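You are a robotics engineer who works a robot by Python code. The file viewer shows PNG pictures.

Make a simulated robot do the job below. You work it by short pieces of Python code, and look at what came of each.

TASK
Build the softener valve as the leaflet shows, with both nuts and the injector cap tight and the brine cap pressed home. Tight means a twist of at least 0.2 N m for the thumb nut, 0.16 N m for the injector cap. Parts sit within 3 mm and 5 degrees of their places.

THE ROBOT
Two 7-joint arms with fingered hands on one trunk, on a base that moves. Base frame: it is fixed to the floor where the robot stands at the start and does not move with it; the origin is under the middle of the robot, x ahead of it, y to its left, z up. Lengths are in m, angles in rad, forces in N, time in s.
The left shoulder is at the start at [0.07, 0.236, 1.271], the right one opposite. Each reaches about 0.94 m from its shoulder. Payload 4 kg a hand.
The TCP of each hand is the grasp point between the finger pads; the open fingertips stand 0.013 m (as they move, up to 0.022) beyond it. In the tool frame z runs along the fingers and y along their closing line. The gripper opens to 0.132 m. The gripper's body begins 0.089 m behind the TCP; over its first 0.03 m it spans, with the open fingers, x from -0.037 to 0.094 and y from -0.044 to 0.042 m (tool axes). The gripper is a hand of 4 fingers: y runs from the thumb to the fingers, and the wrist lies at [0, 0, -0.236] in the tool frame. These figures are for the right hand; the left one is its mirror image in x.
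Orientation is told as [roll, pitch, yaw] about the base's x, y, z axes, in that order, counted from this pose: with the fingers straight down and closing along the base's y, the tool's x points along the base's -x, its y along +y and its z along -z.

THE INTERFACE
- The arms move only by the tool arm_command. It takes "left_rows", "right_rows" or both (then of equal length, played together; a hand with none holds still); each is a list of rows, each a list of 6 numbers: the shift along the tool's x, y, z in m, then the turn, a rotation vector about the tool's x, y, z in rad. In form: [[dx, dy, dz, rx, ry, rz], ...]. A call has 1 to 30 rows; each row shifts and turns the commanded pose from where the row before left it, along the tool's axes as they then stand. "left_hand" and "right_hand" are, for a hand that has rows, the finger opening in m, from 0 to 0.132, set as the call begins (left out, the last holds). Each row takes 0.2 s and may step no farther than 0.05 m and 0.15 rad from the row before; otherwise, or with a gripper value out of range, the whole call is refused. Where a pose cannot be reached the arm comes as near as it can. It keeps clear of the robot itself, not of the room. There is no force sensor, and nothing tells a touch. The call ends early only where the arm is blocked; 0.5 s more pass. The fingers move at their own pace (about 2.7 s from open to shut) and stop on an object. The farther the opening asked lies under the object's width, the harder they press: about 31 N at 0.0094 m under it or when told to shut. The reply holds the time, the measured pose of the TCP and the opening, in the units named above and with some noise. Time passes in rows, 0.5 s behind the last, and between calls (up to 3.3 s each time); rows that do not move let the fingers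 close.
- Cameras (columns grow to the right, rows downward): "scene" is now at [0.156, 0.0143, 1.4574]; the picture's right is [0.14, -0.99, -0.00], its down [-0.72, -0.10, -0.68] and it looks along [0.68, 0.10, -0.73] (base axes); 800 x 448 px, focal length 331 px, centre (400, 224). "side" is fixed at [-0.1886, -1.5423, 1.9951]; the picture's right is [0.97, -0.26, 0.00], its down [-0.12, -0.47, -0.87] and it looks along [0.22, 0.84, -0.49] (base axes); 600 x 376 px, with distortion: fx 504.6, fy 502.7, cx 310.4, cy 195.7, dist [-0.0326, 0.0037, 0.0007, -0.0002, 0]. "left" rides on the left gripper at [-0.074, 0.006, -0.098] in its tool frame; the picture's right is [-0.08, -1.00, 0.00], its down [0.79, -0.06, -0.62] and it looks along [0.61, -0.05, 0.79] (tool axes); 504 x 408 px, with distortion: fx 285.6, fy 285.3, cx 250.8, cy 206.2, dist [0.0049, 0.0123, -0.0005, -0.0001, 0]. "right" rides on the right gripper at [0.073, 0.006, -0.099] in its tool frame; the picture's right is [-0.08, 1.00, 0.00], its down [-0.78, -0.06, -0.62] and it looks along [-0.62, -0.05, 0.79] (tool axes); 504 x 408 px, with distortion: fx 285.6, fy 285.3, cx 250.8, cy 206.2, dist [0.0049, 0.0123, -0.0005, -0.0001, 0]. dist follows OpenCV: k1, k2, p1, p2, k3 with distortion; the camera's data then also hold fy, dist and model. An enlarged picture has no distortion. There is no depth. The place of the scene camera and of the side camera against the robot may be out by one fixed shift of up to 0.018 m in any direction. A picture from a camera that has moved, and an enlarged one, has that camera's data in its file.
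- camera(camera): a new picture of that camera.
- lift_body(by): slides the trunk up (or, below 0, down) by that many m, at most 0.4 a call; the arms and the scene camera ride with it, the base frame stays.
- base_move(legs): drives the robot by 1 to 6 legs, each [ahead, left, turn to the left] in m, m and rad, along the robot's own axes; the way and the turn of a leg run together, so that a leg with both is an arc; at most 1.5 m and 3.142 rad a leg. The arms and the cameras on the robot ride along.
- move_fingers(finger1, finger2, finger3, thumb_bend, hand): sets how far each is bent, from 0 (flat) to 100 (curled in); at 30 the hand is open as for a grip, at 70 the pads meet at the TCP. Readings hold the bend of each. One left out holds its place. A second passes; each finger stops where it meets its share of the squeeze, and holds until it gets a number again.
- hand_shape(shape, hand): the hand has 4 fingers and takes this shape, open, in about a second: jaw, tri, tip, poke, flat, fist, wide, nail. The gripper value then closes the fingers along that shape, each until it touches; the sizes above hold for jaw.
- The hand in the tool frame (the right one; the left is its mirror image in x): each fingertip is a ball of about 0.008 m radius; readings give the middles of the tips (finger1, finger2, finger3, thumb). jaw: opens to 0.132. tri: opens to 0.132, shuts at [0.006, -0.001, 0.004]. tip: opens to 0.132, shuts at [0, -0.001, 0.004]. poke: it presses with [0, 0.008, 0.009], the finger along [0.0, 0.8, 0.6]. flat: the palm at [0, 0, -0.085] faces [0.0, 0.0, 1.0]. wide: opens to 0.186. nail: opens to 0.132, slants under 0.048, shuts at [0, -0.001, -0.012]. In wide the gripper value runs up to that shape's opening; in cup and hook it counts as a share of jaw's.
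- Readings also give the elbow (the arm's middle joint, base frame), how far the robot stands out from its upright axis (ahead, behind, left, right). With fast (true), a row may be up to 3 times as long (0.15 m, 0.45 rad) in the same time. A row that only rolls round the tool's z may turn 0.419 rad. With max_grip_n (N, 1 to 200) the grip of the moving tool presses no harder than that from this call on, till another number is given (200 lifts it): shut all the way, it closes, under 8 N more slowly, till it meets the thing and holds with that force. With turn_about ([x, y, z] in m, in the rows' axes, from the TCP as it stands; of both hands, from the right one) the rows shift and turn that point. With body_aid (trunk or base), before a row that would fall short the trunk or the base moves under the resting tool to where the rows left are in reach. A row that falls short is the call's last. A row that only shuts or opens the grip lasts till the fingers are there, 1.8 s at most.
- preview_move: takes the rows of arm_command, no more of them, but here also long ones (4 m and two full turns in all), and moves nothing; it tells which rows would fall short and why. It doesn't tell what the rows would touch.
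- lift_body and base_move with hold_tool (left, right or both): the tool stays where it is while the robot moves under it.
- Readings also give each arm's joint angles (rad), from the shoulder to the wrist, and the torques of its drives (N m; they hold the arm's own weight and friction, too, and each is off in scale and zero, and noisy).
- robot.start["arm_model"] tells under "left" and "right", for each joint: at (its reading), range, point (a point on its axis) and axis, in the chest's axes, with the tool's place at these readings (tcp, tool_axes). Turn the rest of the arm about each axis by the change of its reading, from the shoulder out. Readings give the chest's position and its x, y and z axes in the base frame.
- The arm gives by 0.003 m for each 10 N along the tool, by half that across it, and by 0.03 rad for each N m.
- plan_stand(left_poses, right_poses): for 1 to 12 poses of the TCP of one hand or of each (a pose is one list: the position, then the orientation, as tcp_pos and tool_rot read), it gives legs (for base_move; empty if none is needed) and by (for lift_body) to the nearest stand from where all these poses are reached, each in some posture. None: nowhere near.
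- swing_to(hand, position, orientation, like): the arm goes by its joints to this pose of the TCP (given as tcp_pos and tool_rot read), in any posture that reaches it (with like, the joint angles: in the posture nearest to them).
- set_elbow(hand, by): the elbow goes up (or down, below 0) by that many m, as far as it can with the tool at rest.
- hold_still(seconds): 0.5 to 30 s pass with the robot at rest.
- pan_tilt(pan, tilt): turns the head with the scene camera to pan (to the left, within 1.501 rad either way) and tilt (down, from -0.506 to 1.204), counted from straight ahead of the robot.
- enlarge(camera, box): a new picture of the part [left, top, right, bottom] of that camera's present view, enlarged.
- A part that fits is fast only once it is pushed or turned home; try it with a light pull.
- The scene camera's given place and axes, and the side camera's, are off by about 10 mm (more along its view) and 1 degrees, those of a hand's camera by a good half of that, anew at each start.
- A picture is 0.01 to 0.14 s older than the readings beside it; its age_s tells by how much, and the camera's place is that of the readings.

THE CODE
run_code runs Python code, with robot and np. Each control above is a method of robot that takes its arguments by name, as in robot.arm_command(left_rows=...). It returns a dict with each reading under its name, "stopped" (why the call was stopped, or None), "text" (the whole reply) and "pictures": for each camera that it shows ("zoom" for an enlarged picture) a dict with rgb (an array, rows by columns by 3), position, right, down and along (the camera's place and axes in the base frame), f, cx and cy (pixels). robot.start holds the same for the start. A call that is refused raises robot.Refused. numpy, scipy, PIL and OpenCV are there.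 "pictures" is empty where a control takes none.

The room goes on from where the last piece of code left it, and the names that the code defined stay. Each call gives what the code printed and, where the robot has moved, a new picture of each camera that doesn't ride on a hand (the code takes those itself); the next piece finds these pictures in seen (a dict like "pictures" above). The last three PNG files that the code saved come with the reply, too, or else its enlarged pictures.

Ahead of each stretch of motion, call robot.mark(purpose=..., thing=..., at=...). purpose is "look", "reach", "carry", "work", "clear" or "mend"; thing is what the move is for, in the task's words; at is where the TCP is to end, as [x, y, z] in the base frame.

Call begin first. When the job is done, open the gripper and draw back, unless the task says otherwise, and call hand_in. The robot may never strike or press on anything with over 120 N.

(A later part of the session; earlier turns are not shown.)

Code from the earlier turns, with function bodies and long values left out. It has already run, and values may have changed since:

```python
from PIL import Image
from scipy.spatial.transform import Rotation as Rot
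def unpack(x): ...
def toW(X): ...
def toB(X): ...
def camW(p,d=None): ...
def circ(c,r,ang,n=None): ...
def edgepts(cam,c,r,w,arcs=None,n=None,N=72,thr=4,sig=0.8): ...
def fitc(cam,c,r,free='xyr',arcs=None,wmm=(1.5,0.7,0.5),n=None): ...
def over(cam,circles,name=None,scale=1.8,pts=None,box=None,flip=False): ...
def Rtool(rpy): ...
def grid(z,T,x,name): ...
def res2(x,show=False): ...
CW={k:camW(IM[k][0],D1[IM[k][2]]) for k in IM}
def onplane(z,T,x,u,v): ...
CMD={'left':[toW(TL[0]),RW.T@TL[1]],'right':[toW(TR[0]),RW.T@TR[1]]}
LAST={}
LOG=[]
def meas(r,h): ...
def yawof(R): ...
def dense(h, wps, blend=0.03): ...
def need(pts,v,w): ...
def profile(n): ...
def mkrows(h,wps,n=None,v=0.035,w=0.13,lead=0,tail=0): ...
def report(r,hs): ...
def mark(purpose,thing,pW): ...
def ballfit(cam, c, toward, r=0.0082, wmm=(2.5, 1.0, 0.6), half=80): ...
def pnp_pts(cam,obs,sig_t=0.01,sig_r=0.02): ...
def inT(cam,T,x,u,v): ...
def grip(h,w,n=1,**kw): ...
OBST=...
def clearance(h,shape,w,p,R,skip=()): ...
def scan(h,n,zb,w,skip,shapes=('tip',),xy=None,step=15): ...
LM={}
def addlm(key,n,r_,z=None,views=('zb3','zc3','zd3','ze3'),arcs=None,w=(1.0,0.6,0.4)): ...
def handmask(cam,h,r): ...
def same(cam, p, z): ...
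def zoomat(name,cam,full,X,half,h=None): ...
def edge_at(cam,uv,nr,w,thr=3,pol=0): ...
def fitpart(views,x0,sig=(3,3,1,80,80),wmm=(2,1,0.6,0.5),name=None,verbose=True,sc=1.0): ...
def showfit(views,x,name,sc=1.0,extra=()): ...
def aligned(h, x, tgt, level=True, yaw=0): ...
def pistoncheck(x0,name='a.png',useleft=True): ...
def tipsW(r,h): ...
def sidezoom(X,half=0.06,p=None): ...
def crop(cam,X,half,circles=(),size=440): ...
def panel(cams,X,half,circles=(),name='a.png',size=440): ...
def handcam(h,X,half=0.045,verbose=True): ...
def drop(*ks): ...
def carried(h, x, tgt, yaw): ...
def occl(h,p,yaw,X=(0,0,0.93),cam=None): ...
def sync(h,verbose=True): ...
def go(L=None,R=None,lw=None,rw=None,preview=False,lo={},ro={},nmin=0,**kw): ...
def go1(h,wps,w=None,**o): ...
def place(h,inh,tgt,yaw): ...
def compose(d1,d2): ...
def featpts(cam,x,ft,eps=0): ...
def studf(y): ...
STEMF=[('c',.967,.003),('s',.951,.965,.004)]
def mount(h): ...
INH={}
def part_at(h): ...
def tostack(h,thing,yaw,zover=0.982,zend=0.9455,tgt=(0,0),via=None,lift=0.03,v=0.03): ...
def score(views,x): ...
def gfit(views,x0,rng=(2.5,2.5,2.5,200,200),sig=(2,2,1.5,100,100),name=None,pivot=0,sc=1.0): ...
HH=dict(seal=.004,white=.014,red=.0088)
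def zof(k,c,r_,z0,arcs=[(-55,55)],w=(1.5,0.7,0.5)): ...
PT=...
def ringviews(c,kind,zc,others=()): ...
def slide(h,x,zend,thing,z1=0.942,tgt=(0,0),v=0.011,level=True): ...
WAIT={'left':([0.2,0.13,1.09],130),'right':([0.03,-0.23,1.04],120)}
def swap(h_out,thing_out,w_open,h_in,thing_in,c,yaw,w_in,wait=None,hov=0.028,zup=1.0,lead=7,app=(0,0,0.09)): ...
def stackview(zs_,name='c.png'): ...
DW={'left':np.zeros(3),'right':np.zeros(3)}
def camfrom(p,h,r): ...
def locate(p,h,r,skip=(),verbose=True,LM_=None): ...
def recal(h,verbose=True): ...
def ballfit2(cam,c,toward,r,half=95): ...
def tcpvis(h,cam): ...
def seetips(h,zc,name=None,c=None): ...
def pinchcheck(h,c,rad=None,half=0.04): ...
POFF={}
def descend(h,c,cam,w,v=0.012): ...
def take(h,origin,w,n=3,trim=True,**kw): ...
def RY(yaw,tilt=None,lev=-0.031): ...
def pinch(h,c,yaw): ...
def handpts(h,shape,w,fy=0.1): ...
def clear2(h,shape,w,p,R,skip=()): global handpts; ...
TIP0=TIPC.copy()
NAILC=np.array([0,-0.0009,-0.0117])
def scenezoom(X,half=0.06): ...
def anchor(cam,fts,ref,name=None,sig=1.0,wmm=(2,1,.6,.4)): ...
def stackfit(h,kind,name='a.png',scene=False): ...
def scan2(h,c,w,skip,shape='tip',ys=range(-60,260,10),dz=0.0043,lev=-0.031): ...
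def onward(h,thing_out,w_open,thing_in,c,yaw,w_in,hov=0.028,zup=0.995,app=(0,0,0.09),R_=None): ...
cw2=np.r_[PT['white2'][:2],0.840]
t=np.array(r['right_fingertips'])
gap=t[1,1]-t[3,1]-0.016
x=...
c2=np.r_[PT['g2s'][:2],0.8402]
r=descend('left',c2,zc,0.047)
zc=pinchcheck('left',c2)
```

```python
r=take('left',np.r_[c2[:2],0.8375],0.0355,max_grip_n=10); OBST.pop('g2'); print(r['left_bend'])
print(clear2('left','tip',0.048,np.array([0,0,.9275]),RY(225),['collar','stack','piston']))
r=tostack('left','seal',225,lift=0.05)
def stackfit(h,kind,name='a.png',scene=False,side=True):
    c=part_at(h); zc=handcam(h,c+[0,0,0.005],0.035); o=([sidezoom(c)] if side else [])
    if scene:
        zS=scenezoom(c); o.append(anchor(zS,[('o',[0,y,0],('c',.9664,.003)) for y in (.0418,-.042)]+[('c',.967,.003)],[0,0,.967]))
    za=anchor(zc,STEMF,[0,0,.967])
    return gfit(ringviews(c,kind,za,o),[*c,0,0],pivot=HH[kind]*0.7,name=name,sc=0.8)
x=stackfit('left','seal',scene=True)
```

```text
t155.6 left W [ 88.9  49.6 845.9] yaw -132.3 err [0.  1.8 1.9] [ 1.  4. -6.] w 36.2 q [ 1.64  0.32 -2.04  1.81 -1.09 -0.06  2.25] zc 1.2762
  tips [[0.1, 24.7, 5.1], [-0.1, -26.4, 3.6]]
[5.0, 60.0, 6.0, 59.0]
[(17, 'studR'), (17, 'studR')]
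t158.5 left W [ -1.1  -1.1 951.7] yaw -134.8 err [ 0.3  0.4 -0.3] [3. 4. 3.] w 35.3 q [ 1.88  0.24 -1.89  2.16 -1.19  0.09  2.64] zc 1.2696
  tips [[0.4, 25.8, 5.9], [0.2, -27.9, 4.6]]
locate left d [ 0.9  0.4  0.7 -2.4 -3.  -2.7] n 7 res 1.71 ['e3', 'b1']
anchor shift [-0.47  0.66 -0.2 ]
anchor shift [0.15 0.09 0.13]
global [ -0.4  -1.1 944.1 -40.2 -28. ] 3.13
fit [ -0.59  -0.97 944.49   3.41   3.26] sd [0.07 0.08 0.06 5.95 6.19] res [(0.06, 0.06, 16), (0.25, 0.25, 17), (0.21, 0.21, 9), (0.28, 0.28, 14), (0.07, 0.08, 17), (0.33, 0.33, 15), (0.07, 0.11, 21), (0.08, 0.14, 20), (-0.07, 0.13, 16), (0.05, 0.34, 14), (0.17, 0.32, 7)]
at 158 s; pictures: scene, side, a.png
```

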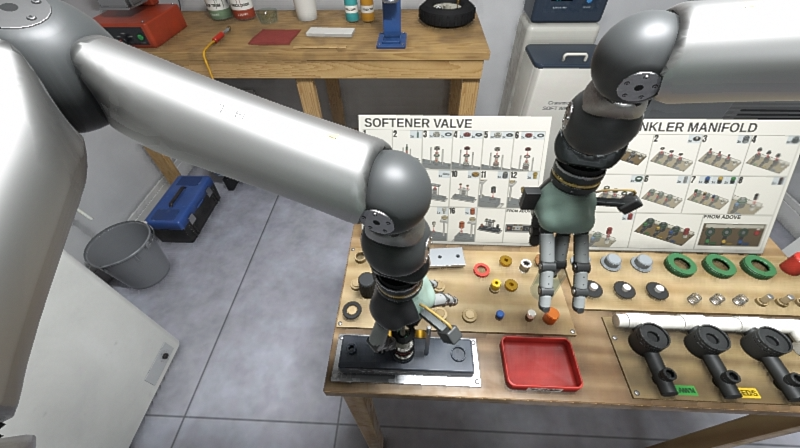

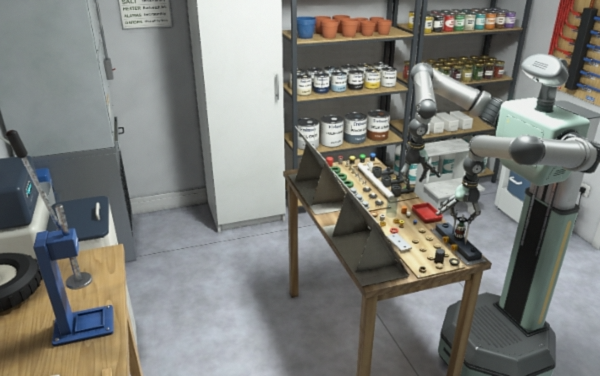

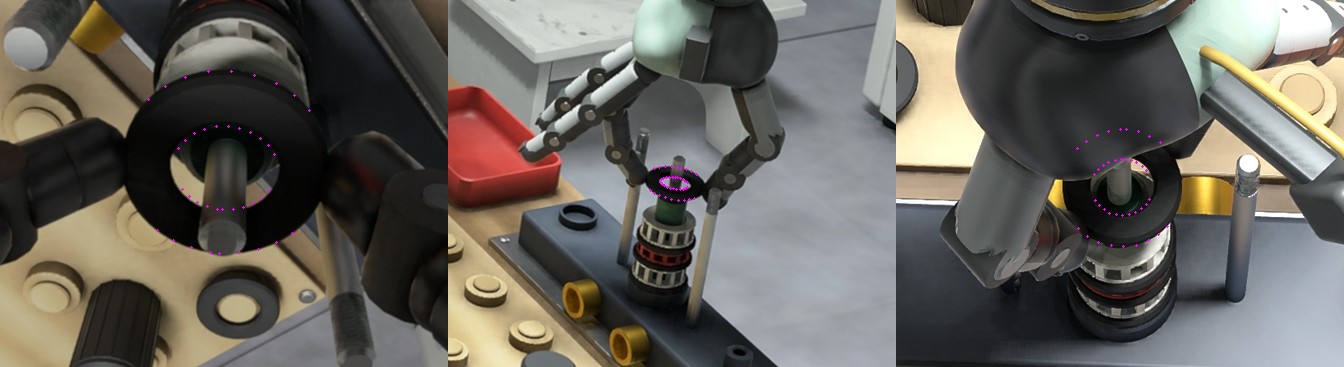

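```python
r=slide('left',x,0.921,'seal',level=False)
OBST['stack']=(0,0,.02,.923)
cr2=np.r_[PT['red2'][:2],0.8392]
mark('reach','red spacer',cr2); robot.hand_shape(shape='nail',hand='right')
TIPC=NAILC
WAIT['left']=([0.2,0.13,1.09],205)
r=swap('left','seal',0.048,'right','red spacer',cr2,70,0.045,app=(-0.02,-0.01,0.09),lead=0)
print(r['right_fingertips'],r['right_bend'],r['right_joint torques'])
zc=handcam('right',cr2,0.05)
stackview([(.923,.019)])
mark('reach','red spacer',cr2-[0,0,0.0117])
r=descend('right',cr2,zc,0.045,v=0.01); print(r['right_joint torques'],r['right_fingertips'])
zc=pinchcheck('right',cr2); panel([zc,sidezoom(cr2)],cr2,0.04,[(t+DW['right'],0.008,'b') for t in tipsW(r,'right')]+[(PT['red2'],.018)],'b.png',size=360)
```

```text
t159.8 left W [ -0.8   1.2 928.3] yaw -134.7 err [-0.   1.7 -0.2] [4. 2. 5.] w 35.2 q [ 1.83  0.23 -1.92  2.14 -1.18  0.03  2.62] zc 1.2696
  tips [[0.4, 25.8, 5.9], [0.2, -27.9, 4.6]]
t162.3 left W [ -0.9   1.2 928.4] yaw -134.7 err [-0.1  1.7 -0.1] [4. 2. 5.] w 46.9 q [ 1.83  0.23 -1.92  2.14 -1.18  0.03  2.62] zc 1.2696
  tips [[-22.0, 102.2, -11.8], [0.0, 31.9, 4.5], [23.6, 101.5, -10.6], [-0.1, -32.7, 3.8]] [2.0, 55.0, 3.0, 56.0]
t166.2 left W [ 200.2  130.9 1089.1] yaw -154.7 err [ 0.2  0.9 -0.9] [0. 4. 5.] w 46.9 q [ 2.17  0.38 -2.12  1.56 -1.25  0.56  1.52] zc 1.2714
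t166.2 right W [ 199.3 -169.9  856.3] yaw 70.3 err [-0.4 -0.8  0.8] [2. 2. 6.] w 43.3 q [ 1.72  0.41 -2.15  1.5  -1.06  0.2  -0.08] zc 1.2714
[[0.0222, 0.1015, -0.011], [-0.0002, 0.0304, -0.0109], [-0.0228, 0.0985, -0.0078], [-0.0003, -0.0317, -0.0124]] [2.0, 60.0, 5.0, 42.0] [21.03, 1.18, 7.92, -1.05, -0.16, 0.16, 0.21]
locate right d [ 0.5  0.5 -0.9  2.8 -2.6  0.4] n 7 res 0.35 []
tips read [ 201.9 -169.8  868.3] seen [ 201.6 -170.2  869.2] aim [ 202.3 -169.8  839.2]
t167.5 right W [ 199.8 -168.9  826.1] yaw 70.3 err [-0.5 -0.1  0.3] [2. 2. 6.] w 43.3 q [ 1.66  0.39 -2.17  1.45 -1.02  0.17 -0.1 ] zc 1.2714
[20.48, 0.99, 7.2, -0.5, -0.01, 0.03, 0.25] [[0.0222, 0.1015, -0.011], [-0.0002, 0.0304, -0.0109], [-0.0228, 0.1025, -0.013], [0.0002, -0.0316, -0.013]]
locate right d [ 0.8  1.1  0.   2.6 -2.1  0.4] n 7 res 0.29 []
pinch off (tool axes) seen [-1.5  0.6  0.6] read [-0.9  0.1  1.1]
at 167 s; pictures: scene, side, c.png, b.png
```

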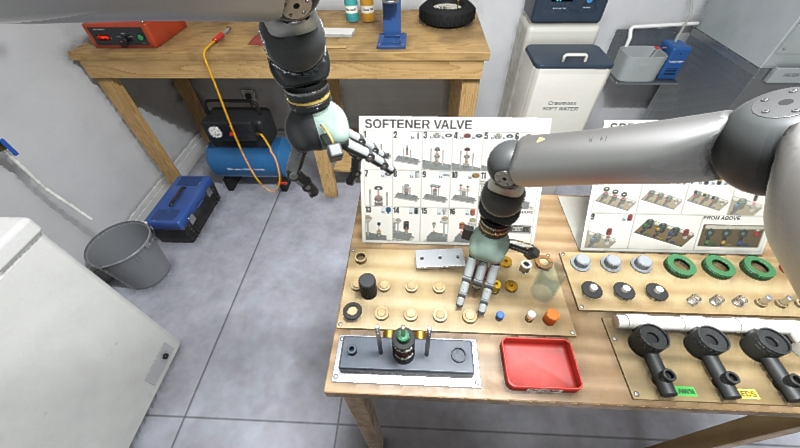

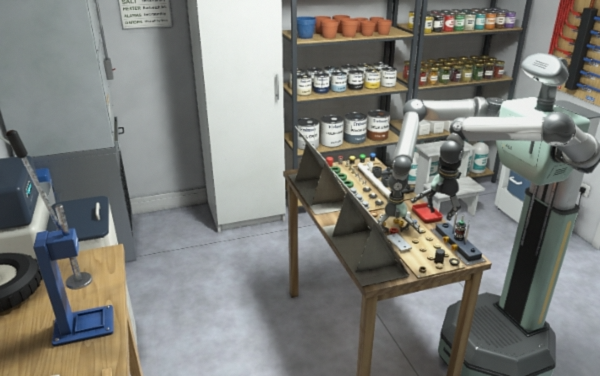

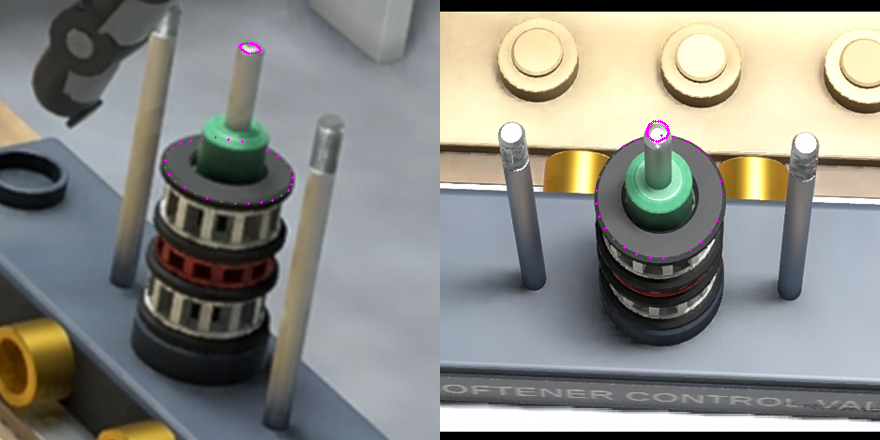

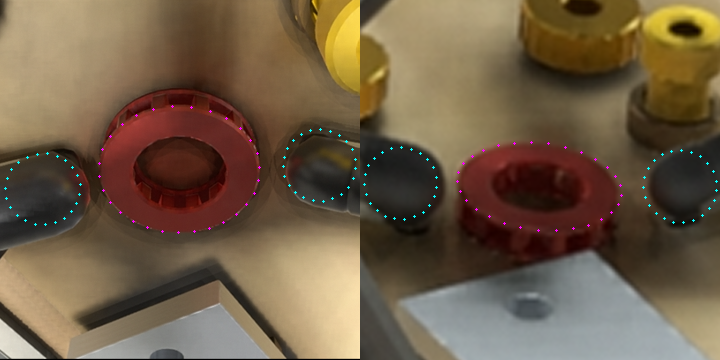

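```python
POFF['right'][2]=0.0013
r=take('right',np.r_[cr2[:2],0.8294],0.0,n=2,max_grip_n=5); print(r['right_bend'],r['right_joint torques'])
if r['right_grip_width']>0.034: r=grip('right',0.0,n=1)
p,R=CMD['right']; mark('carry','red spacer',p+[0,0,0.035])
r=go1('right',[(p+[0,0,0.035],R)],v=0.008); print(r['right_bend'],r['right_fingertips'])
drop('red2')
c=part_at('right'); zc=handcam('right',c,0.04)
x=gfit(ringviews(c,'red',zc,[sidezoom(c)]),[*c,0,0],rng=(3,3,4,150,150),name='b.png',sc=0.8)
```

```text
t168.3 right W [ 200.1 -168.7  824.4] yaw 70.2 err [-0.1  1.5 -0.1] [-1. -1.  4.] w 33.9 q [ 1.66  0.39 -2.17  1.46 -1.02  0.17 -0.1 ] zc 1.2714
  tips [[-0.3, 23.8, -10.3], [-0.6, -26.0, -12.9]]
[2.0, 65.0, 1.0, 50.0] [19.48, 0.52, 6.9, -1.03, -0.22, 0.34, 0.18]
t170.4 right W [ 200.2 -170.1  859. ] yaw 70.3 err [-0.   0.2 -0.5] [-1.  0.  6.] w 2.0 q [ 1.74  0.4  -2.17  1.51 -1.05  0.22 -0.07] zc 1.2673
[1.0, 75.0, 2.0, 59.0] [[0.023, 0.1028, -0.0117], [-0.0004, 0.0059, -0.0111], [-0.0233, 0.102, -0.0124], [0.0002, -0.0127, -0.012]]
locate right d [ 0.   0.6 -0.1  1.3 -1.   1.2] n 5 res 0.23 []
global [ 199.6 -167.8  861.3 -131.1  144.7] 2.17
fit [ 199.57 -167.99  861.38 -148.24  184.45] sd [ 0.12  0.11  0.08 10.9   7.46] res [(0.0, 0.12, 18), (-0.01, 0.13, 35), (-0.01, 0.29, 3), (-0.03, 0.43, 27), (-0.33, 0.56, 49), (0.23, 0.76, 13)]
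at 170 s; pictures: scene, side, b.png
```

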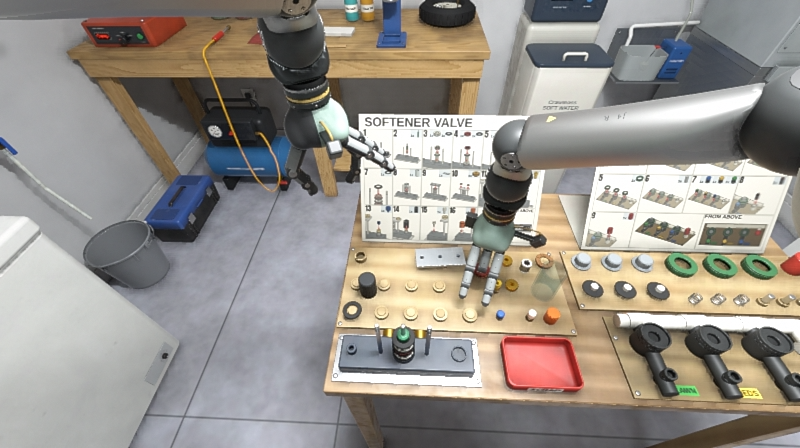

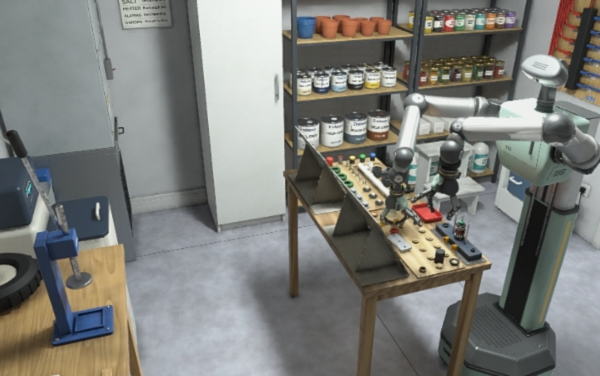

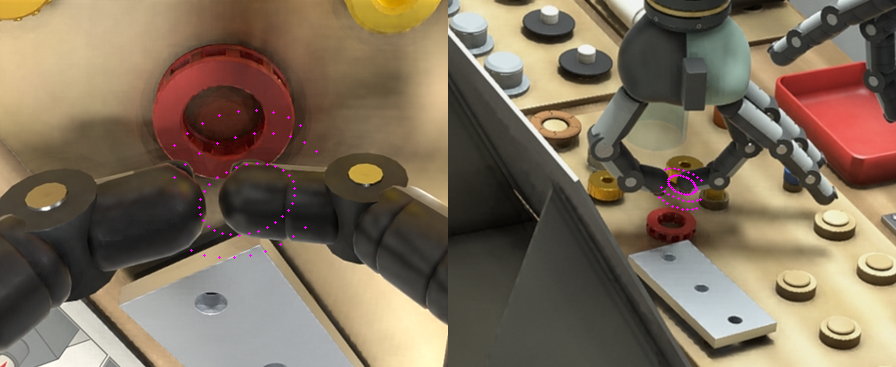

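```python
zc=handcam('right',PT['red2'],0.04); zs=sidezoom(PT['red2'])
x=gfit(ringviews(None,'red',zc,[zs]),[*PT['red2'][:2],.8296,0,0],rng=(4,4,0.5,5,5),sig=(2,2,.3,3,3))
PT['red2'][:2]=x[:2]; LM['red2_o']=(PT['red2'].copy(),.018); LM['red2_i']=(PT['red2'].copy(),.0104)
cr2=np.r_[x[:2],0.838]
Tv=tcpvis('right',zc); b=Tv[0]+Tv[1]@TIPC; p,R=CMD['right']; d=cr2-b; print(d*1000)
mark('mend','red spacer',p+d)
r=go1('right',[(p+[d[0],d[1],d[2]*0.3],R,0.002),(p+d,R)],0.045,v=0.008,lead=2); print(r['right_joint torques'],r['right_fingertips'],r['right_bend'])
zc=pinchcheck('right',cr2); zs=sidezoom(cr2); im0=[crop(k,cr2,0.036,[],440) for k in (zc,zs)]
Image.fromarray((255*(np.concatenate(im0,1)/255.)**0.6).astype(np.uint8)).save('a.png')
```

```text
locate right d [ 0.   0.6 -0.1  1.3 -1.   1.2] n 5 res 0.22 []
global [ 202.8 -169.2  829.7   -0.4   -3.2] 3.61
fit [ 202.79 -169.3   829.83   -0.86   -3.88] sd [0.05 0.05 0.05 2.74 2.58] res [(0.06, 0.11, 31), (0.03, 0.08, 60), (-0.14, 0.14, 16), (0.07, 0.2, 38), (-0.04, 0.15, 60), (-0.15, 0.46, 15)]
[ -0.3245   0.5427 -33.3816]
t173.3 right W [ 199.1 -170.5  825.7] yaw 70.3 err [-0.9 -0.8 -0.4] [-3.  1.  6.] w 43.0 q [ 1.68  0.39 -2.19  1.47 -1.01  0.18 -0.09] zc 1.2674
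[19.74, 0.53, 7.18, -1.02, 0.15, 0.06, 0.19] [[0.023, 0.1028, -0.0117], [-0.0001, 0.0299, -0.0107], [-0.0233, 0.102, -0.0124], [0.0001, -0.0321, -0.0129]] [1.0, 60.0, 2.0, 42.0]
locate right d [ 1.   0.7 -0.9  0.1 -1.9  0.9] n 6 res 0.4 []
pinch off (tool axes) seen [ 1.3  1.3 -0.8] read [1.4 0.6 0.3]
at 173 s; pictures: scene, side, a.png
```

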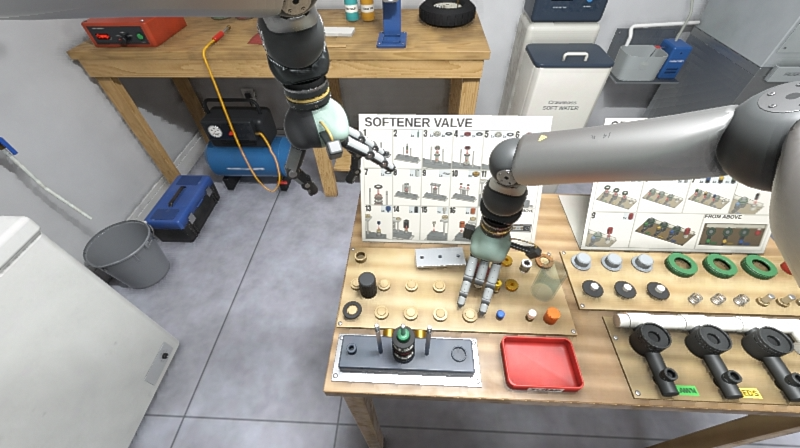

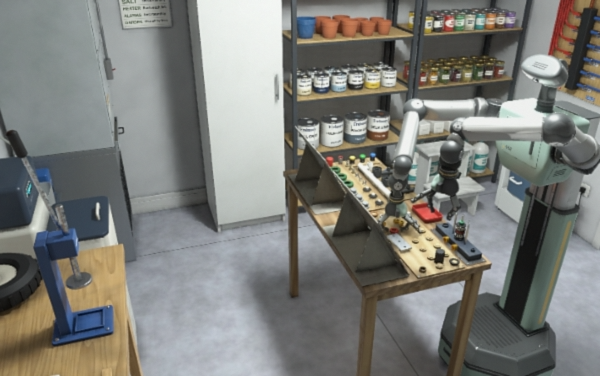

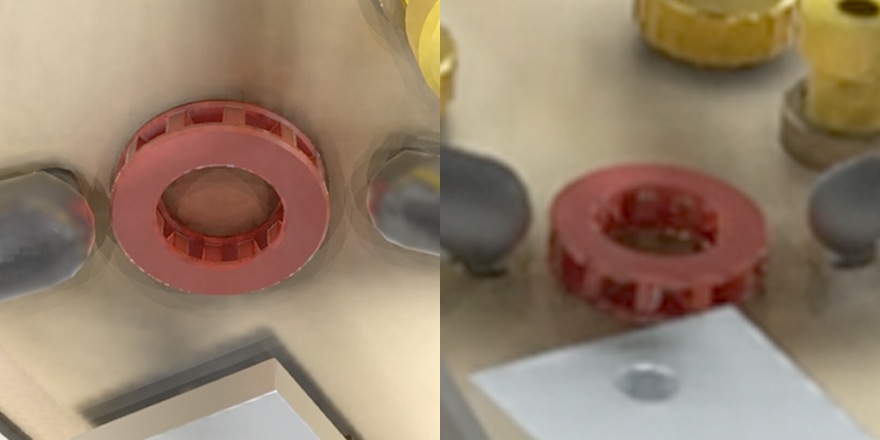

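```python
Tv=tcpvis('right',zc); tp=[Tv[0]+Tv[1]@np.array(LAST['right_fingertips'][i]) for i in (1,3)]; print(np.array(tp)*1000, Tv[1][:,1])
ims=[]
for t in tp:
    im=crop(zs,t,0.02,[(t,0.008,'b'),(np.r_[t[:2],0.8294],0.005),(PT['red2'],.018),(np.r_[PT['red2'][:2],.8296],.018)],560); ims.append((255*(im/255.)**0.6).astype(np.uint8))
Image.fromarray(np.concatenate(ims,1)).save('a.png')
for cm,r_ in LOG[-6:]: print(r_['t'],np.round(cm['right'][0]*1000,1),r_['right_joint torques'])
```

```text
[[ 172.1465 -159.5784  838.7594]
 [ 230.4549 -180.7657  839.0966]] [-0.9405  0.3384  0.03  ]
162.3 [ 100. -220. 1030.] [16.38, -1.63, 8.0, -2.26, -0.1, 0.18, 0.22]
166.2 [ 199.7 -169.1  855.5] [21.03, 1.18, 7.92, -1.05, -0.16, 0.16, 0.21]
167.5 [ 200.3 -168.8  825.8] [20.48, 0.99, 7.2, -0.5, -0.01, 0.03, 0.25]
168.3 [ 200.3 -170.2  824.5] [19.48, 0.52, 6.9, -1.03, -0.22, 0.34, 0.18]
170.4 [ 200.3 -170.2  859.5] [21.24, 0.68, 7.34, -1.67, -0.21, 0.19, 0.19]
173.3 [ 200.  -169.7  826.1] [19.74, 0.53, 7.18, -1.02, 0.15, 0.06, 0.19]
at 173 s; pictures: a.png
```

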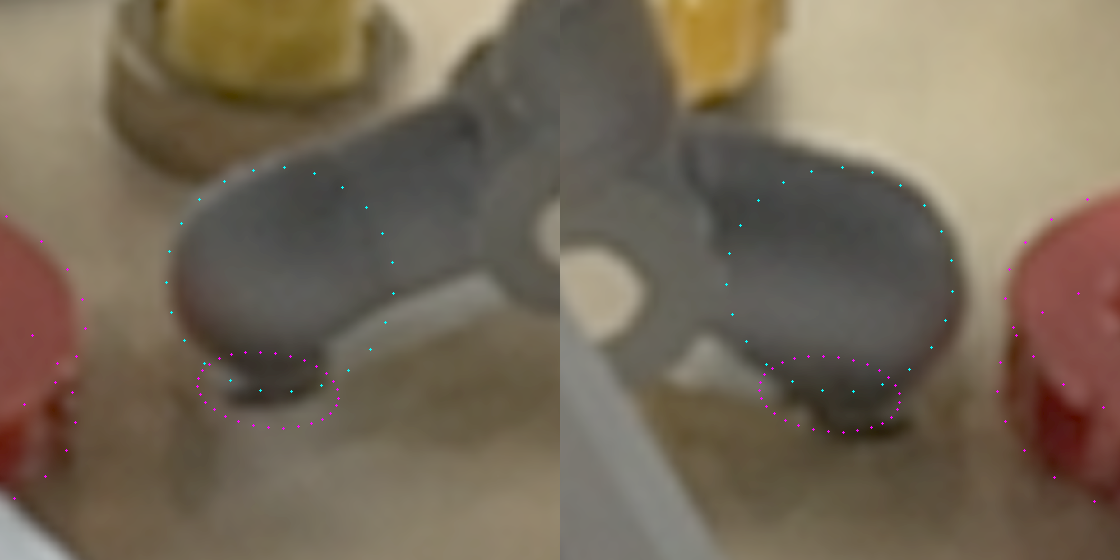

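```python
p,R=CMD['right']; th=p+R@np.array([0,-0.032,-0.0129]); Rn=R@Rot.from_rotvec([0.024,0,0]).as_matrix()
pn=th-Rn@np.array([0,-0.032,-0.0129])+R@np.array([-0.0013,-0.0008,0.0006])
r=go1('right',[(pn,Rn)],v=0.01); print(r['right_joint torques'])
POFF['right']=np.zeros(3)
r=take('right',np.r_[cr2[:2],0.8294],0.0,n=1,max_grip_n=5); print(r['right_bend'],r['right_joint torques'],r['right_fingertips'])
zc=pinchcheck('right',cr2); zs=sidezoom(cr2); im0=[crop(k,cr2,0.034,[(PT['red2'],.018)],520) for k in (zc,zs)]
Image.fromarray((255*(np.concatenate(im0,1)/255.)**0.6).astype(np.uint8)).save('a.png')
```

```text
t173.7 right W [ 199.3 -169.3  825.1] yaw 70.3 err [-2.1 -0.5  0.4] [-3.  1.  6.] w 42.8 q [ 1.68  0.39 -2.19  1.48 -1.    0.16 -0.08] zc 1.2673
[19.85, 0.66, 6.75, -1.2, 0.14, 0.0, 0.21]
t174.4 right W [ 201.  -169.3  824.6] yaw 70.3 err [-0.4 -0.5 -0.1] [-3.  1.  6.] w 35.4 q [ 1.68  0.39 -2.19  1.48 -1.    0.16 -0.08] zc 1.2673
  tips [[0.3, 24.0, -11.4], [0.7, -26.0, -13.1]]
[1.0, 65.0, 2.0, 50.0] [19.84, 0.67, 7.11, -0.3, -0.18, 0.35, 0.3] [[0.023, 0.1028, -0.0117], [0.0003, 0.024, -0.0114], [-0.0233, 0.102, -0.0124], [0.0007, -0.026, -0.0131]]
locate right d [ 0.8  0.5 -0.9  1.  -1.1  1.3] n 6 res 0.54 ['red2_i']
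pinch off (tool axes) seen [-0.2  0.2  0.4] read [-0.4 -0.5  1.4]
at 174 s; pictures: scene, side, a.png
```

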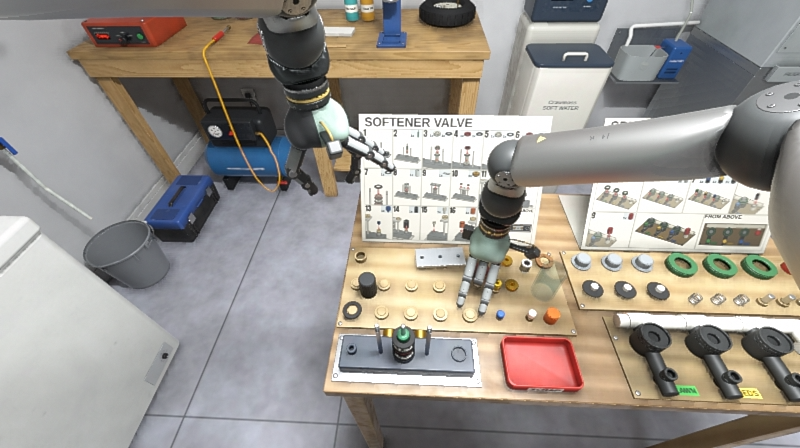

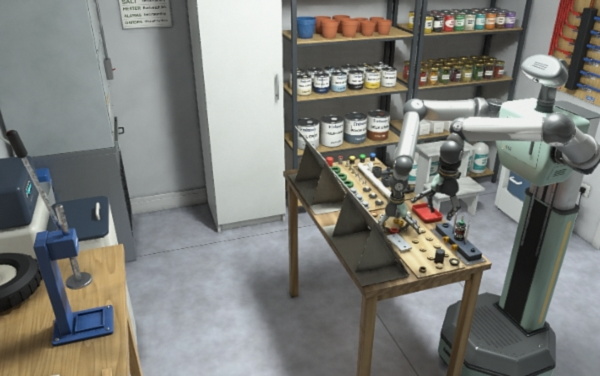

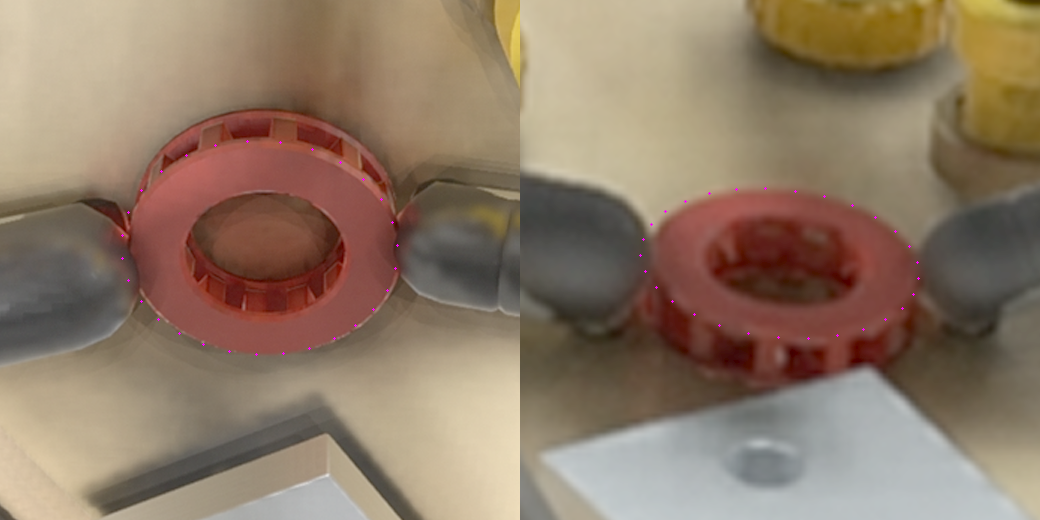

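```python
r=robot.arm_command(right_rows=[[0.]*6]*3); report(r,['right']); print(r['right_bend'],r['right_fingertips'],r['right_joint torques'])
zc=pinchcheck('right',cr2); zs=sidezoom(cr2); im0=[crop(k,cr2,0.034,[(PT['red2'],.018)],440) for k in (zc,zs)]
Image.fromarray((255*(np.concatenate(im0,1)/255.)**0.6).astype(np.uint8)).save('a.png')
```

```text
t175.4 right W [ 198.2 -168.6  826.6] yaw 70.2 err [-3.2  0.2  1.9] [ 3. 16.  4.] w 31.7 q [ 1.68  0.39 -2.19  1.47 -1.01  0.17 -0.08] zc 1.2673
[7.0, 67.0, 8.0, 46.0] [[0.0227, 0.0959, -0.0052], [-0.0003, 0.0215, -0.0117], [-0.0235, 0.0964, -0.0063], [0.0007, -0.026, -0.0131]] [19.87, 0.58, 6.41, -1.99, -0.08, -0.74, 0.21]
locate right d [ 0.  -0.   0.3  1.2 -0.7 -1.1] n 6 res 0.95 ['red2_i']
pinch off (tool axes) seen [-0.1  2.1 -0.3] read [-0.1  2.1 -0.6]
at 175 s; pictures: scene, side, a.png
```

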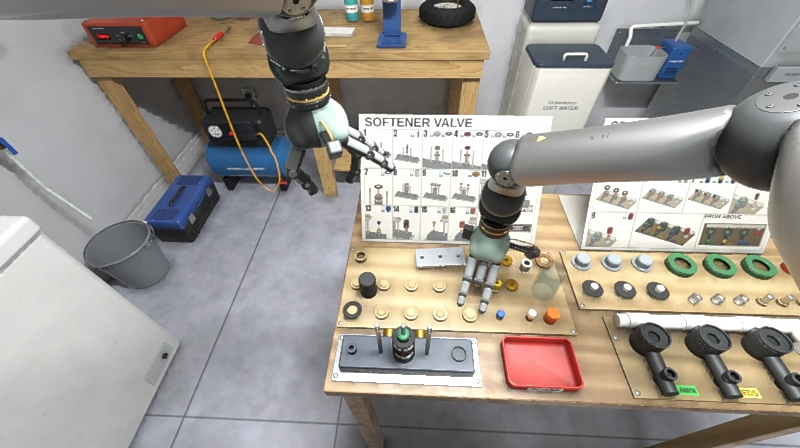

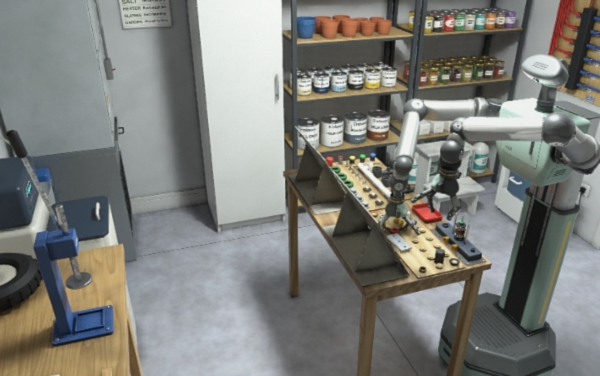

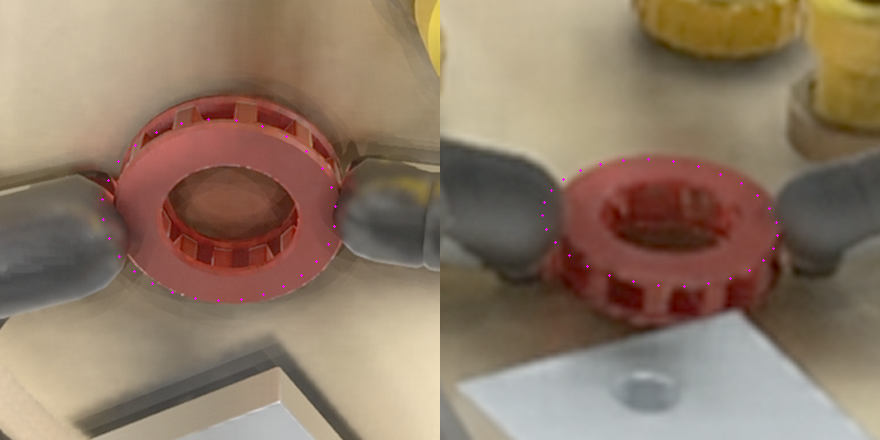

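```python
p,R=CMD['right']; mark('carry','red spacer',p+[0,0,0.03])
r=go1('right',[(p+[0,0,0.03],R)],v=0.007); print(r['right_bend'],r['right_fingertips'])
c=part_at('right'); zc=handcam('right',c,0.04)
x=gfit(ringviews(c,'red',zc,[sidezoom(c)]),[*c,0,0],rng=(4,4,4,150,150),name='b.png',sc=0.8)
if r['right_grip_width']>0.027:
    drop('red2'); h='right'
    INH[h]=CMD[h][1].T@(x[:3]-CMD[h][0])
    wps=[(*place(h,INH[h],[0.18,-0.15,0.992],75),0.05),(*place(h,INH[h],[0,0,0.992],85),0.012),place(h,INH[h],[0,0,0.946],85)]
    mark('carry','red spacer',wps[-1][0]); r=go1(h,wps,v=0.03); print(r['right_bend'],r['right_fingertips'])
    x=stackfit('right','red')
```

```text
t177.3 right W [ 201.6 -168.9  854.3] yaw 70.3 err [ 0.2 -0.  -0.4] [-1.  5.  5.] w 30.9 q [ 1.73  0.4  -2.16  1.52 -1.05  0.18 -0.06] zc 1.2672
[12.0, 67.0, 15.0, 46.0] [[0.0229, 0.0918, -0.0028], [-0.0002, 0.022, -0.0108], [-0.0231, 0.0894, -0.0012], [0.0007, -0.026, -0.0131]]
locate right d [ 1.2  0.7 -0.9  1.9 -1.5  1.4] n 5 res 0.27 []
global [ 203.6 -169.   859.3   -6.6   11.3] 3.3
fit [ 203.53 -168.87  859.34   -8.38   -5.32] sd [0.07 0.06 0.05 6.56 5.07] res [(0.06, 0.07, 38), (-0.07, 0.14, 59), (-0.22, 0.22, 17), (0.07, 0.12, 37), (-0.13, 0.42, 58), (-0.22, 0.22, 17)]
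t180.9 right W [ -3.5   1.2 939.4] yaw 85.2 err [-1.3  1.7 -2.1] [3. 8. 3.] w 30.9 q [ 1.85  0.12 -1.9   2.03 -1.17  0.14  0.45] zc 1.2717
[12.0, 67.0, 15.0, 46.0] [[0.0229, 0.0918, -0.0028], [-0.0002, 0.022, -0.0108], [-0.0231, 0.0894, -0.0012], [0.0007, -0.026, -0.0131]]
locate right d [ 0.  -1.  -2.5 -0.6 -4.1 -6.7] n 5 res 1.21 ['g3p', 'sA']
anchor shift [0.35 0.05 0.12]
global [ -0.4  -0.9 944.6  12.9 -11.6] 3.19
fit [ -0.61  -1.12 945.04  22.16  -3.67] sd [0.07 0.06 0.05 6.71 5.09] res [(0.09, 0.18, 36), (-0.01, 0.07, 52), (-0.1, 0.1, 17), (0.04, 0.66, 36), (0.01, 0.29, 60), (-0.12, 0.42, 17)]
at 181 s; pictures: scene, side, b.png, a.png
```

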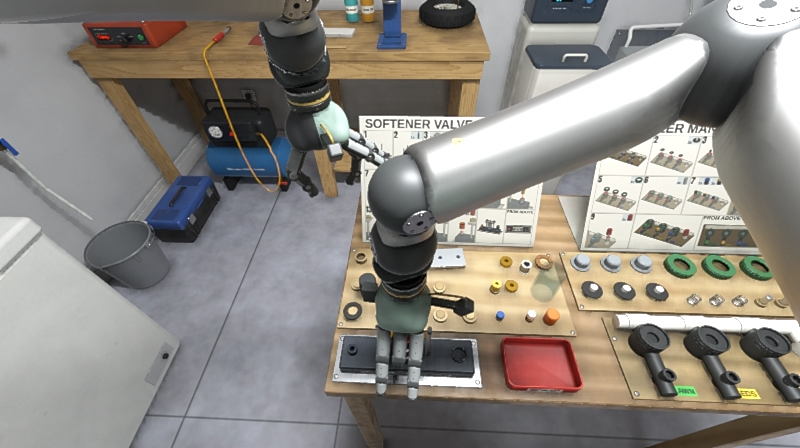

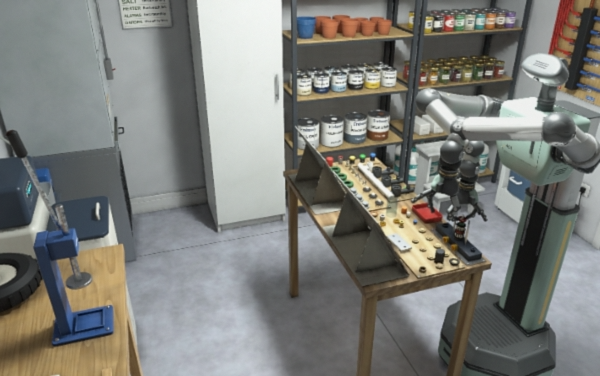

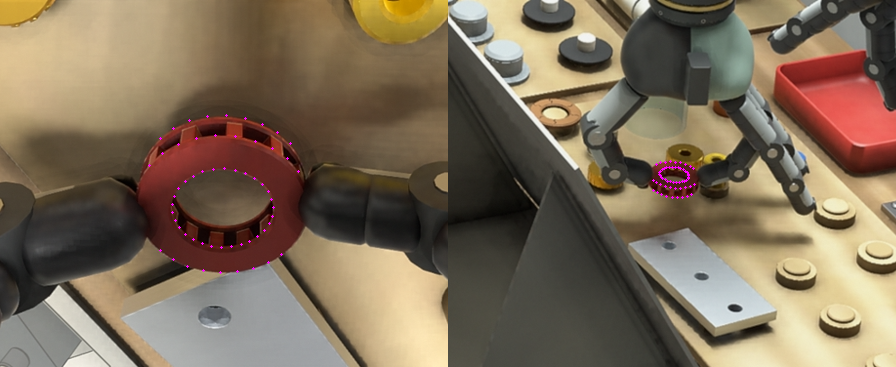

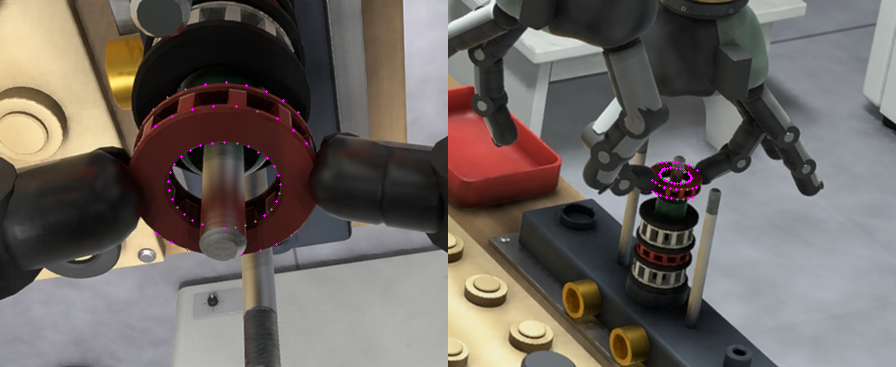

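```python
x[:3]=[-0.0006,-0.0008,0.9447]; x[3:]*=0.5
r=slide('right',x,0.926,'red spacer')
TIPC=TIP0; OBST['stack']=(0,0,.02,.932)
_RY=RY
def RY(yaw,tilt=None,lev=-0.015): return _RY(yaw,tilt,lev)
c1=np.r_[PT['g1s'][:2],0.8402]
print(clear2('left','tip',0.047,c1+[0,0,.0043],RY(189),['g1','peg_g1']))
r=swap('right','red spacer',0.046,'left','seal',c1,189,0.050,wait=([0.14,-0.28,1.02],90),app=(0.02,0.01,0.11),lead=4)
zc=handcam('left',c1,0.05)
stackview([(.931,.018)])
mark('reach','seal',c1+[0,0,0.004])
r=descend('left',c1,zc,0.047)
zc=pinchcheck('left',c1); panel([zc,scenezoom(c1)],c1,0.04,[(t+DW['left'],0.008,'b') for t in tipsW(r,'left')]+[(c1,.02)],'b.png',size=360)
```

```text
t181.7 right W [ -1.6   1.4 923.3] yaw 85.2 err [-0.1  1.1  0.6] [2. 6. 4.] w 30.9 q [ 1.82  0.11 -1.93  2.02 -1.16  0.1   0.45] zc 1.2717
  tips [[-0.2, 22.0, -10.8], [0.7, -26.0, -13.1]]
[(5, 'peg_g2'), (5, 'peg_g2')]
t183.4 right W [ -1.7   1.9 923.7] yaw 85.2 err [-0.2  1.6  1. ] [2. 6. 4.] w 47.3 q [ 1.82  0.11 -1.93  2.02 -1.16  0.1   0.45] zc 1.2717
  tips [[23.4, 99.2, -8.2], [-1.0, 31.2, -11.2], [-22.8, 101.4, -11.5], [0.3, -33.2, -12.7]] [3.0, 60.0, 2.0, 42.0]
t187.7 left W [ 89.8 111.7 872.1] yaw -170.9 err [ 0.3  2.5 -0.4] [1. 1. 2.] w 47.8 q [ 1.84  0.43 -2.22  1.93 -0.98  0.05  1.55] zc 1.2723
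t187.7 right W [ 139.5 -281.7 1019.9] yaw 89.9 err [-0.5 -1.7 -0.1] [ 0.  2. -1.] w 47.3 q [ 2.11  0.8  -2.12  1.92 -1.32  0.31 -0.47] zc 1.2723
locate left d [-0.6 -0.1 -1.2 -4.9  0.8 -3.7] n 5 res 0.6 []
tips read [ 89.4 112.5 868.8] seen [ 89.3 111.9 870. ] aim [ 90.2 109.7 840.2]
t189.0 left W [ 90.6 107.3 842.7] yaw -170.9 err [ 0.2  0.4 -0.4] [3. 1. 2.] w 46.5 q [ 1.77  0.4  -2.23  1.88 -0.95  0.01  1.53] zc 1.2723
locate left d [  0.6  -0.6   0.3 -13.7   1.1  -3.5] n 5 res 0.87 ['sA']
pinch off (tool axes) seen [0.7 0.9 0.6] read [-0.2  1.6  0.8]
at 189 s; pictures: scene, side, c.png, b.png
```

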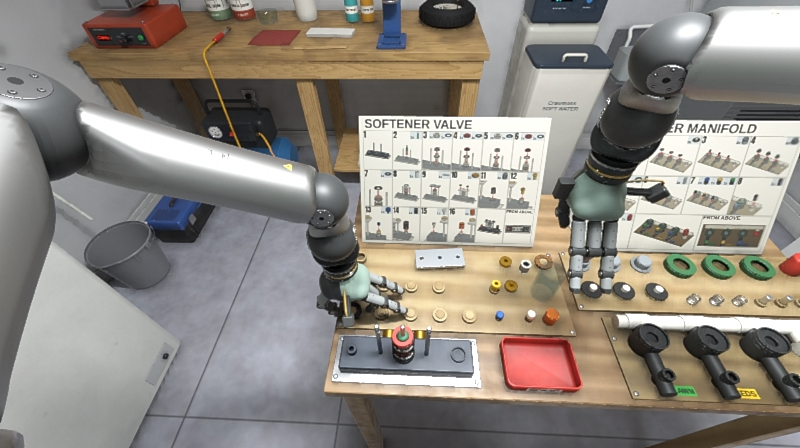

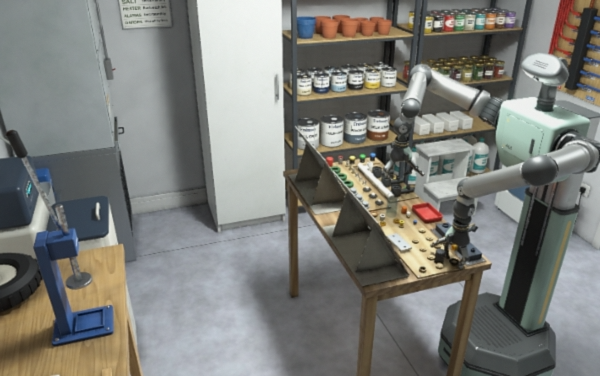

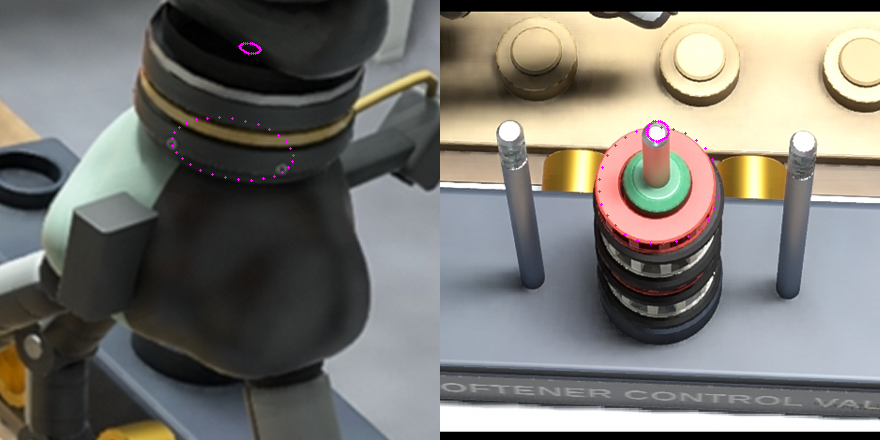

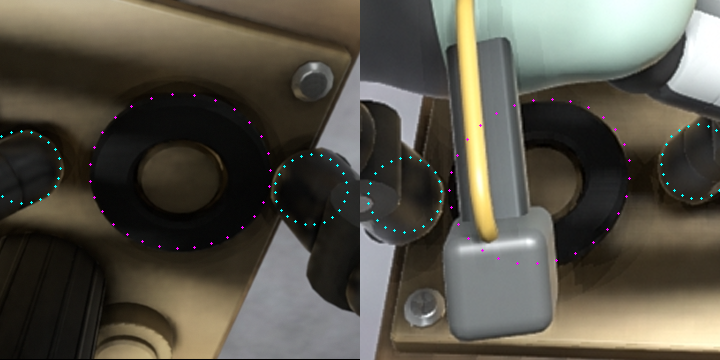

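```python
r=take('left',np.r_[c1[:2],0.8375],0.0355,n=4); OBST.pop('g1'); print(r['left_bend'])
r=tostack('left','seal',222,lift=0.05)
x=stackfit('left','seal',scene=False)
```

```text
t190.3 left W [ 89.8 108.7 842.7] yaw -170.9 err [ 0.   0.8 -1. ] [1. 1. 2.] w 36.4 q [ 1.77  0.41 -2.23  1.88 -0.95  0.01  1.53] zc 1.2723
  tips [[-0.4, 25.6, 5.1], [0.1, -28.9, 3.7]]
[1.0, 59.0, 1.0, 59.0]
t193.4 left W [  1.4  -0.3 954. ] yaw -138.0 err [0.8 1.5 2.3] [ 7.  5. -0.] w 35.4 q [ 1.94  0.21 -1.95  2.15 -1.13  0.13  2.59] zc 1.2688
  tips [[-0.4, 25.6, 5.1], [0.1, -28.9, 3.7]]
locate left d [ 0.2 -1.   1.  -1.1 -2.6 -3.7] n 8 res 1.29 ['b1']
anchor shift [0.23 0.13 0.19]
global [  1.5  -1.8 946.4 -82.2 -66.1] 3.25
fit [  1.19  -1.67 946.51 -43.33 -79.34] sd [0.08 0.09 0.06 6.21 6.69] res [(0.32, 0.32, 17), (0.03, 0.03, 17), (0.04, 0.05, 13), (-0.03, 0.17, 10), (0.11, 0.11, 17), (0.42, 0.42, 14), (-0.03, 0.13, 21), (-0.24, 0.24, 19)]
at 193 s; pictures: scene, side, a.png
```

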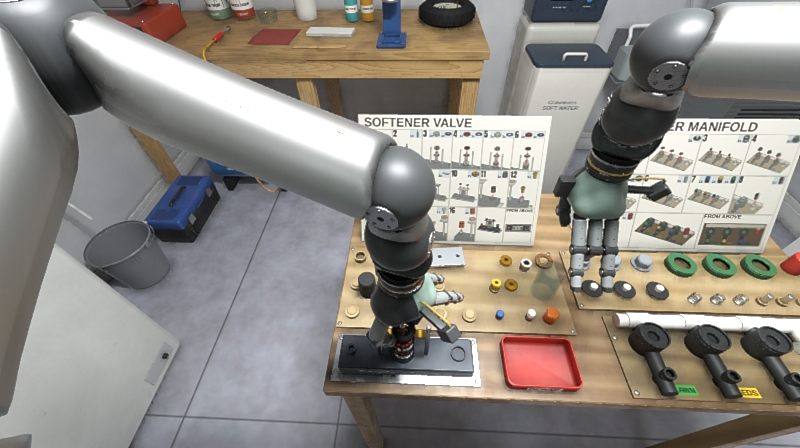

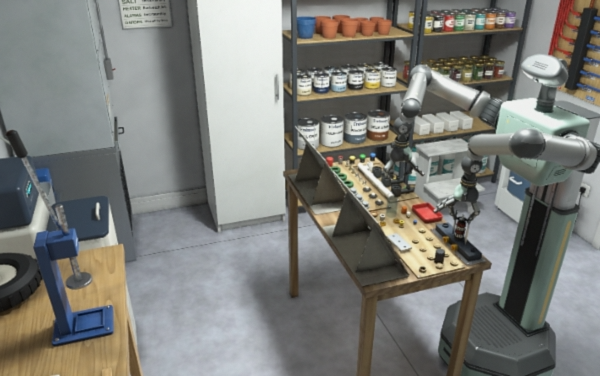

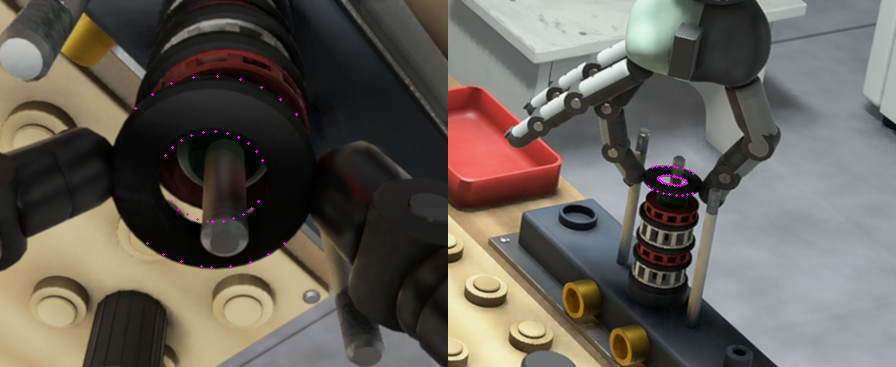

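```python
x[3:]*=0.6
r=slide('left',x,0.934,'seal',z1=0.943)
# tube's place
TV=lambda k:(k,[('c',0,.0242,[(-80,80)]),('c',0,.0219),('c',.082,.0242),('c',.082,.0219),('s',.005,.078,.0242)])
xt=gfit([TV(CW['zc3']),TV(CW['zs2']),TV(CW['zr1'])],[.152,-.293,.8295,0,0],rng=(2,2,1,3,3),sig=(2,2,1,2,2),name='b.png',sc=0.8)
ct=np.r_[xt[:2],0.8995]
mark('reach','clear tube',ct); robot.hand_shape(shape='tip',hand='right')
OBST['stack']=(0,0,.02,.938)
r=swap('left','seal',0.048,'right','clear tube',ct,90,0.060,wait=([0.2,0.11,1.08],150),hov=0.032,app=(0,0.003,0.04),lead=3)
zc=handcam('right',ct,0.05)
stackview([(.937,.019)])
mark('reach','clear tube',ct+[0,0,0.004])
r=descend('right',ct,zc,0.056)
zc=pinchcheck('right',ct,half=0.05); panel([zc,sidezoom(ct)],ct-[0,0,0.015],0.06,[(t+DW['right'],0.008,'b') for t in tipsW(r,'right')]+[(np.r_[xt[:2],xt[2]+.082],.0242),(xt[:3],.0242)],'a.png')
```

```text
t194.3 left W [  0.7   0.1 941. ] yaw -138.0 err [1.1 0.  1.8] [ 2.  1. -1.] w 35.5 q [ 1.9   0.26 -1.96  2.15 -1.09  0.1   2.54] zc 1.269
  tips [[-0.4, 25.6, 5.1], [-0.1, -26.6, 3.5]]
global [ 152.4 -293.2  830.     2.4   -2.6] 2.91
fit [ 152.32 -293.08  829.72    5.04   -5.36] sd [0.05 0.05 0.07 0.82 0.82] res [(-0.08, 0.09, 27), (0.17, 0.33, 60), (0.13, 0.28, 57), (-0.18, 0.39, 36), (0.12, 0.19, 28), (-0.04, 0.14, 27), (0.14, 0.5, 60), (0.29, 0.73, 47), (0.22, 0.57, 50), (0.07, 0.31, 28), (-0.07, 0.1, 27), (-0.1, 0.24, 57), (0.45, 0.5, 54), (-0.47, 0.53, 59), (0.11, 0.24, 28)]
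t196.2 left W [  0.8   0.3 941.2] yaw -138.0 err [1.2 0.2 2. ] [ 2.  1. -1.] w 48.6 q [ 1.9   0.26 -1.96  2.15 -1.09  0.1   2.54] zc 1.269
  tips [[-22.3, 103.5, -12.3], [-0.1, 32.7, 4.5], [22.9, 103.3, -11.8], [0.4, -33.5, 3.4]] [1.0, 56.0, 1.0, 55.0]
t200.2 left W [ 200.8  111.7 1079.5] yaw 150.2 err [ 0.8  1.7 -0.5] [-3.  1.  3.] w 48.6 q [ 2.22  0.28 -2.23  1.55 -1.12  0.64  0.64] zc 1.2715
t200.2 right W [ 149.8 -293.6  934.3] yaw 89.9 err [-0.2 -0.8 -1.5] [ 0.  1. -1.] w 60.4 q [ 1.96  0.79 -2.19  1.85 -1.18  0.18 -0.52] zc 1.2715
locate right d [ 1.2  0.9  0.8  0.6 -6.8 -3.4] n 13 res 1.06 ['e3', 'brownp']
tips read [ 151.9 -293.2  930.3] seen [ 151.8 -292.1  930.3] aim [ 152.3 -293.1  899.5]
t201.6 right W [ 150.6 -293.2  904.9] yaw 89.9 err [ 0.2  0.3 -0.1] [ 0.  2. -1.] w 55.7 q [ 1.89  0.78 -2.2   1.82 -1.14  0.13 -0.53] zc 1.2716
locate right d [ 0.4  0.8  0.3  1.2 -6.2 -4.4] n 11 res 0.85 ['brownp']
pinch off (tool axes) seen [-1.  -1.  -1.6] read [-0.3 -0.4 -1.4]
at 202 s; pictures: scene, side, b.png, c.png, a.png
```

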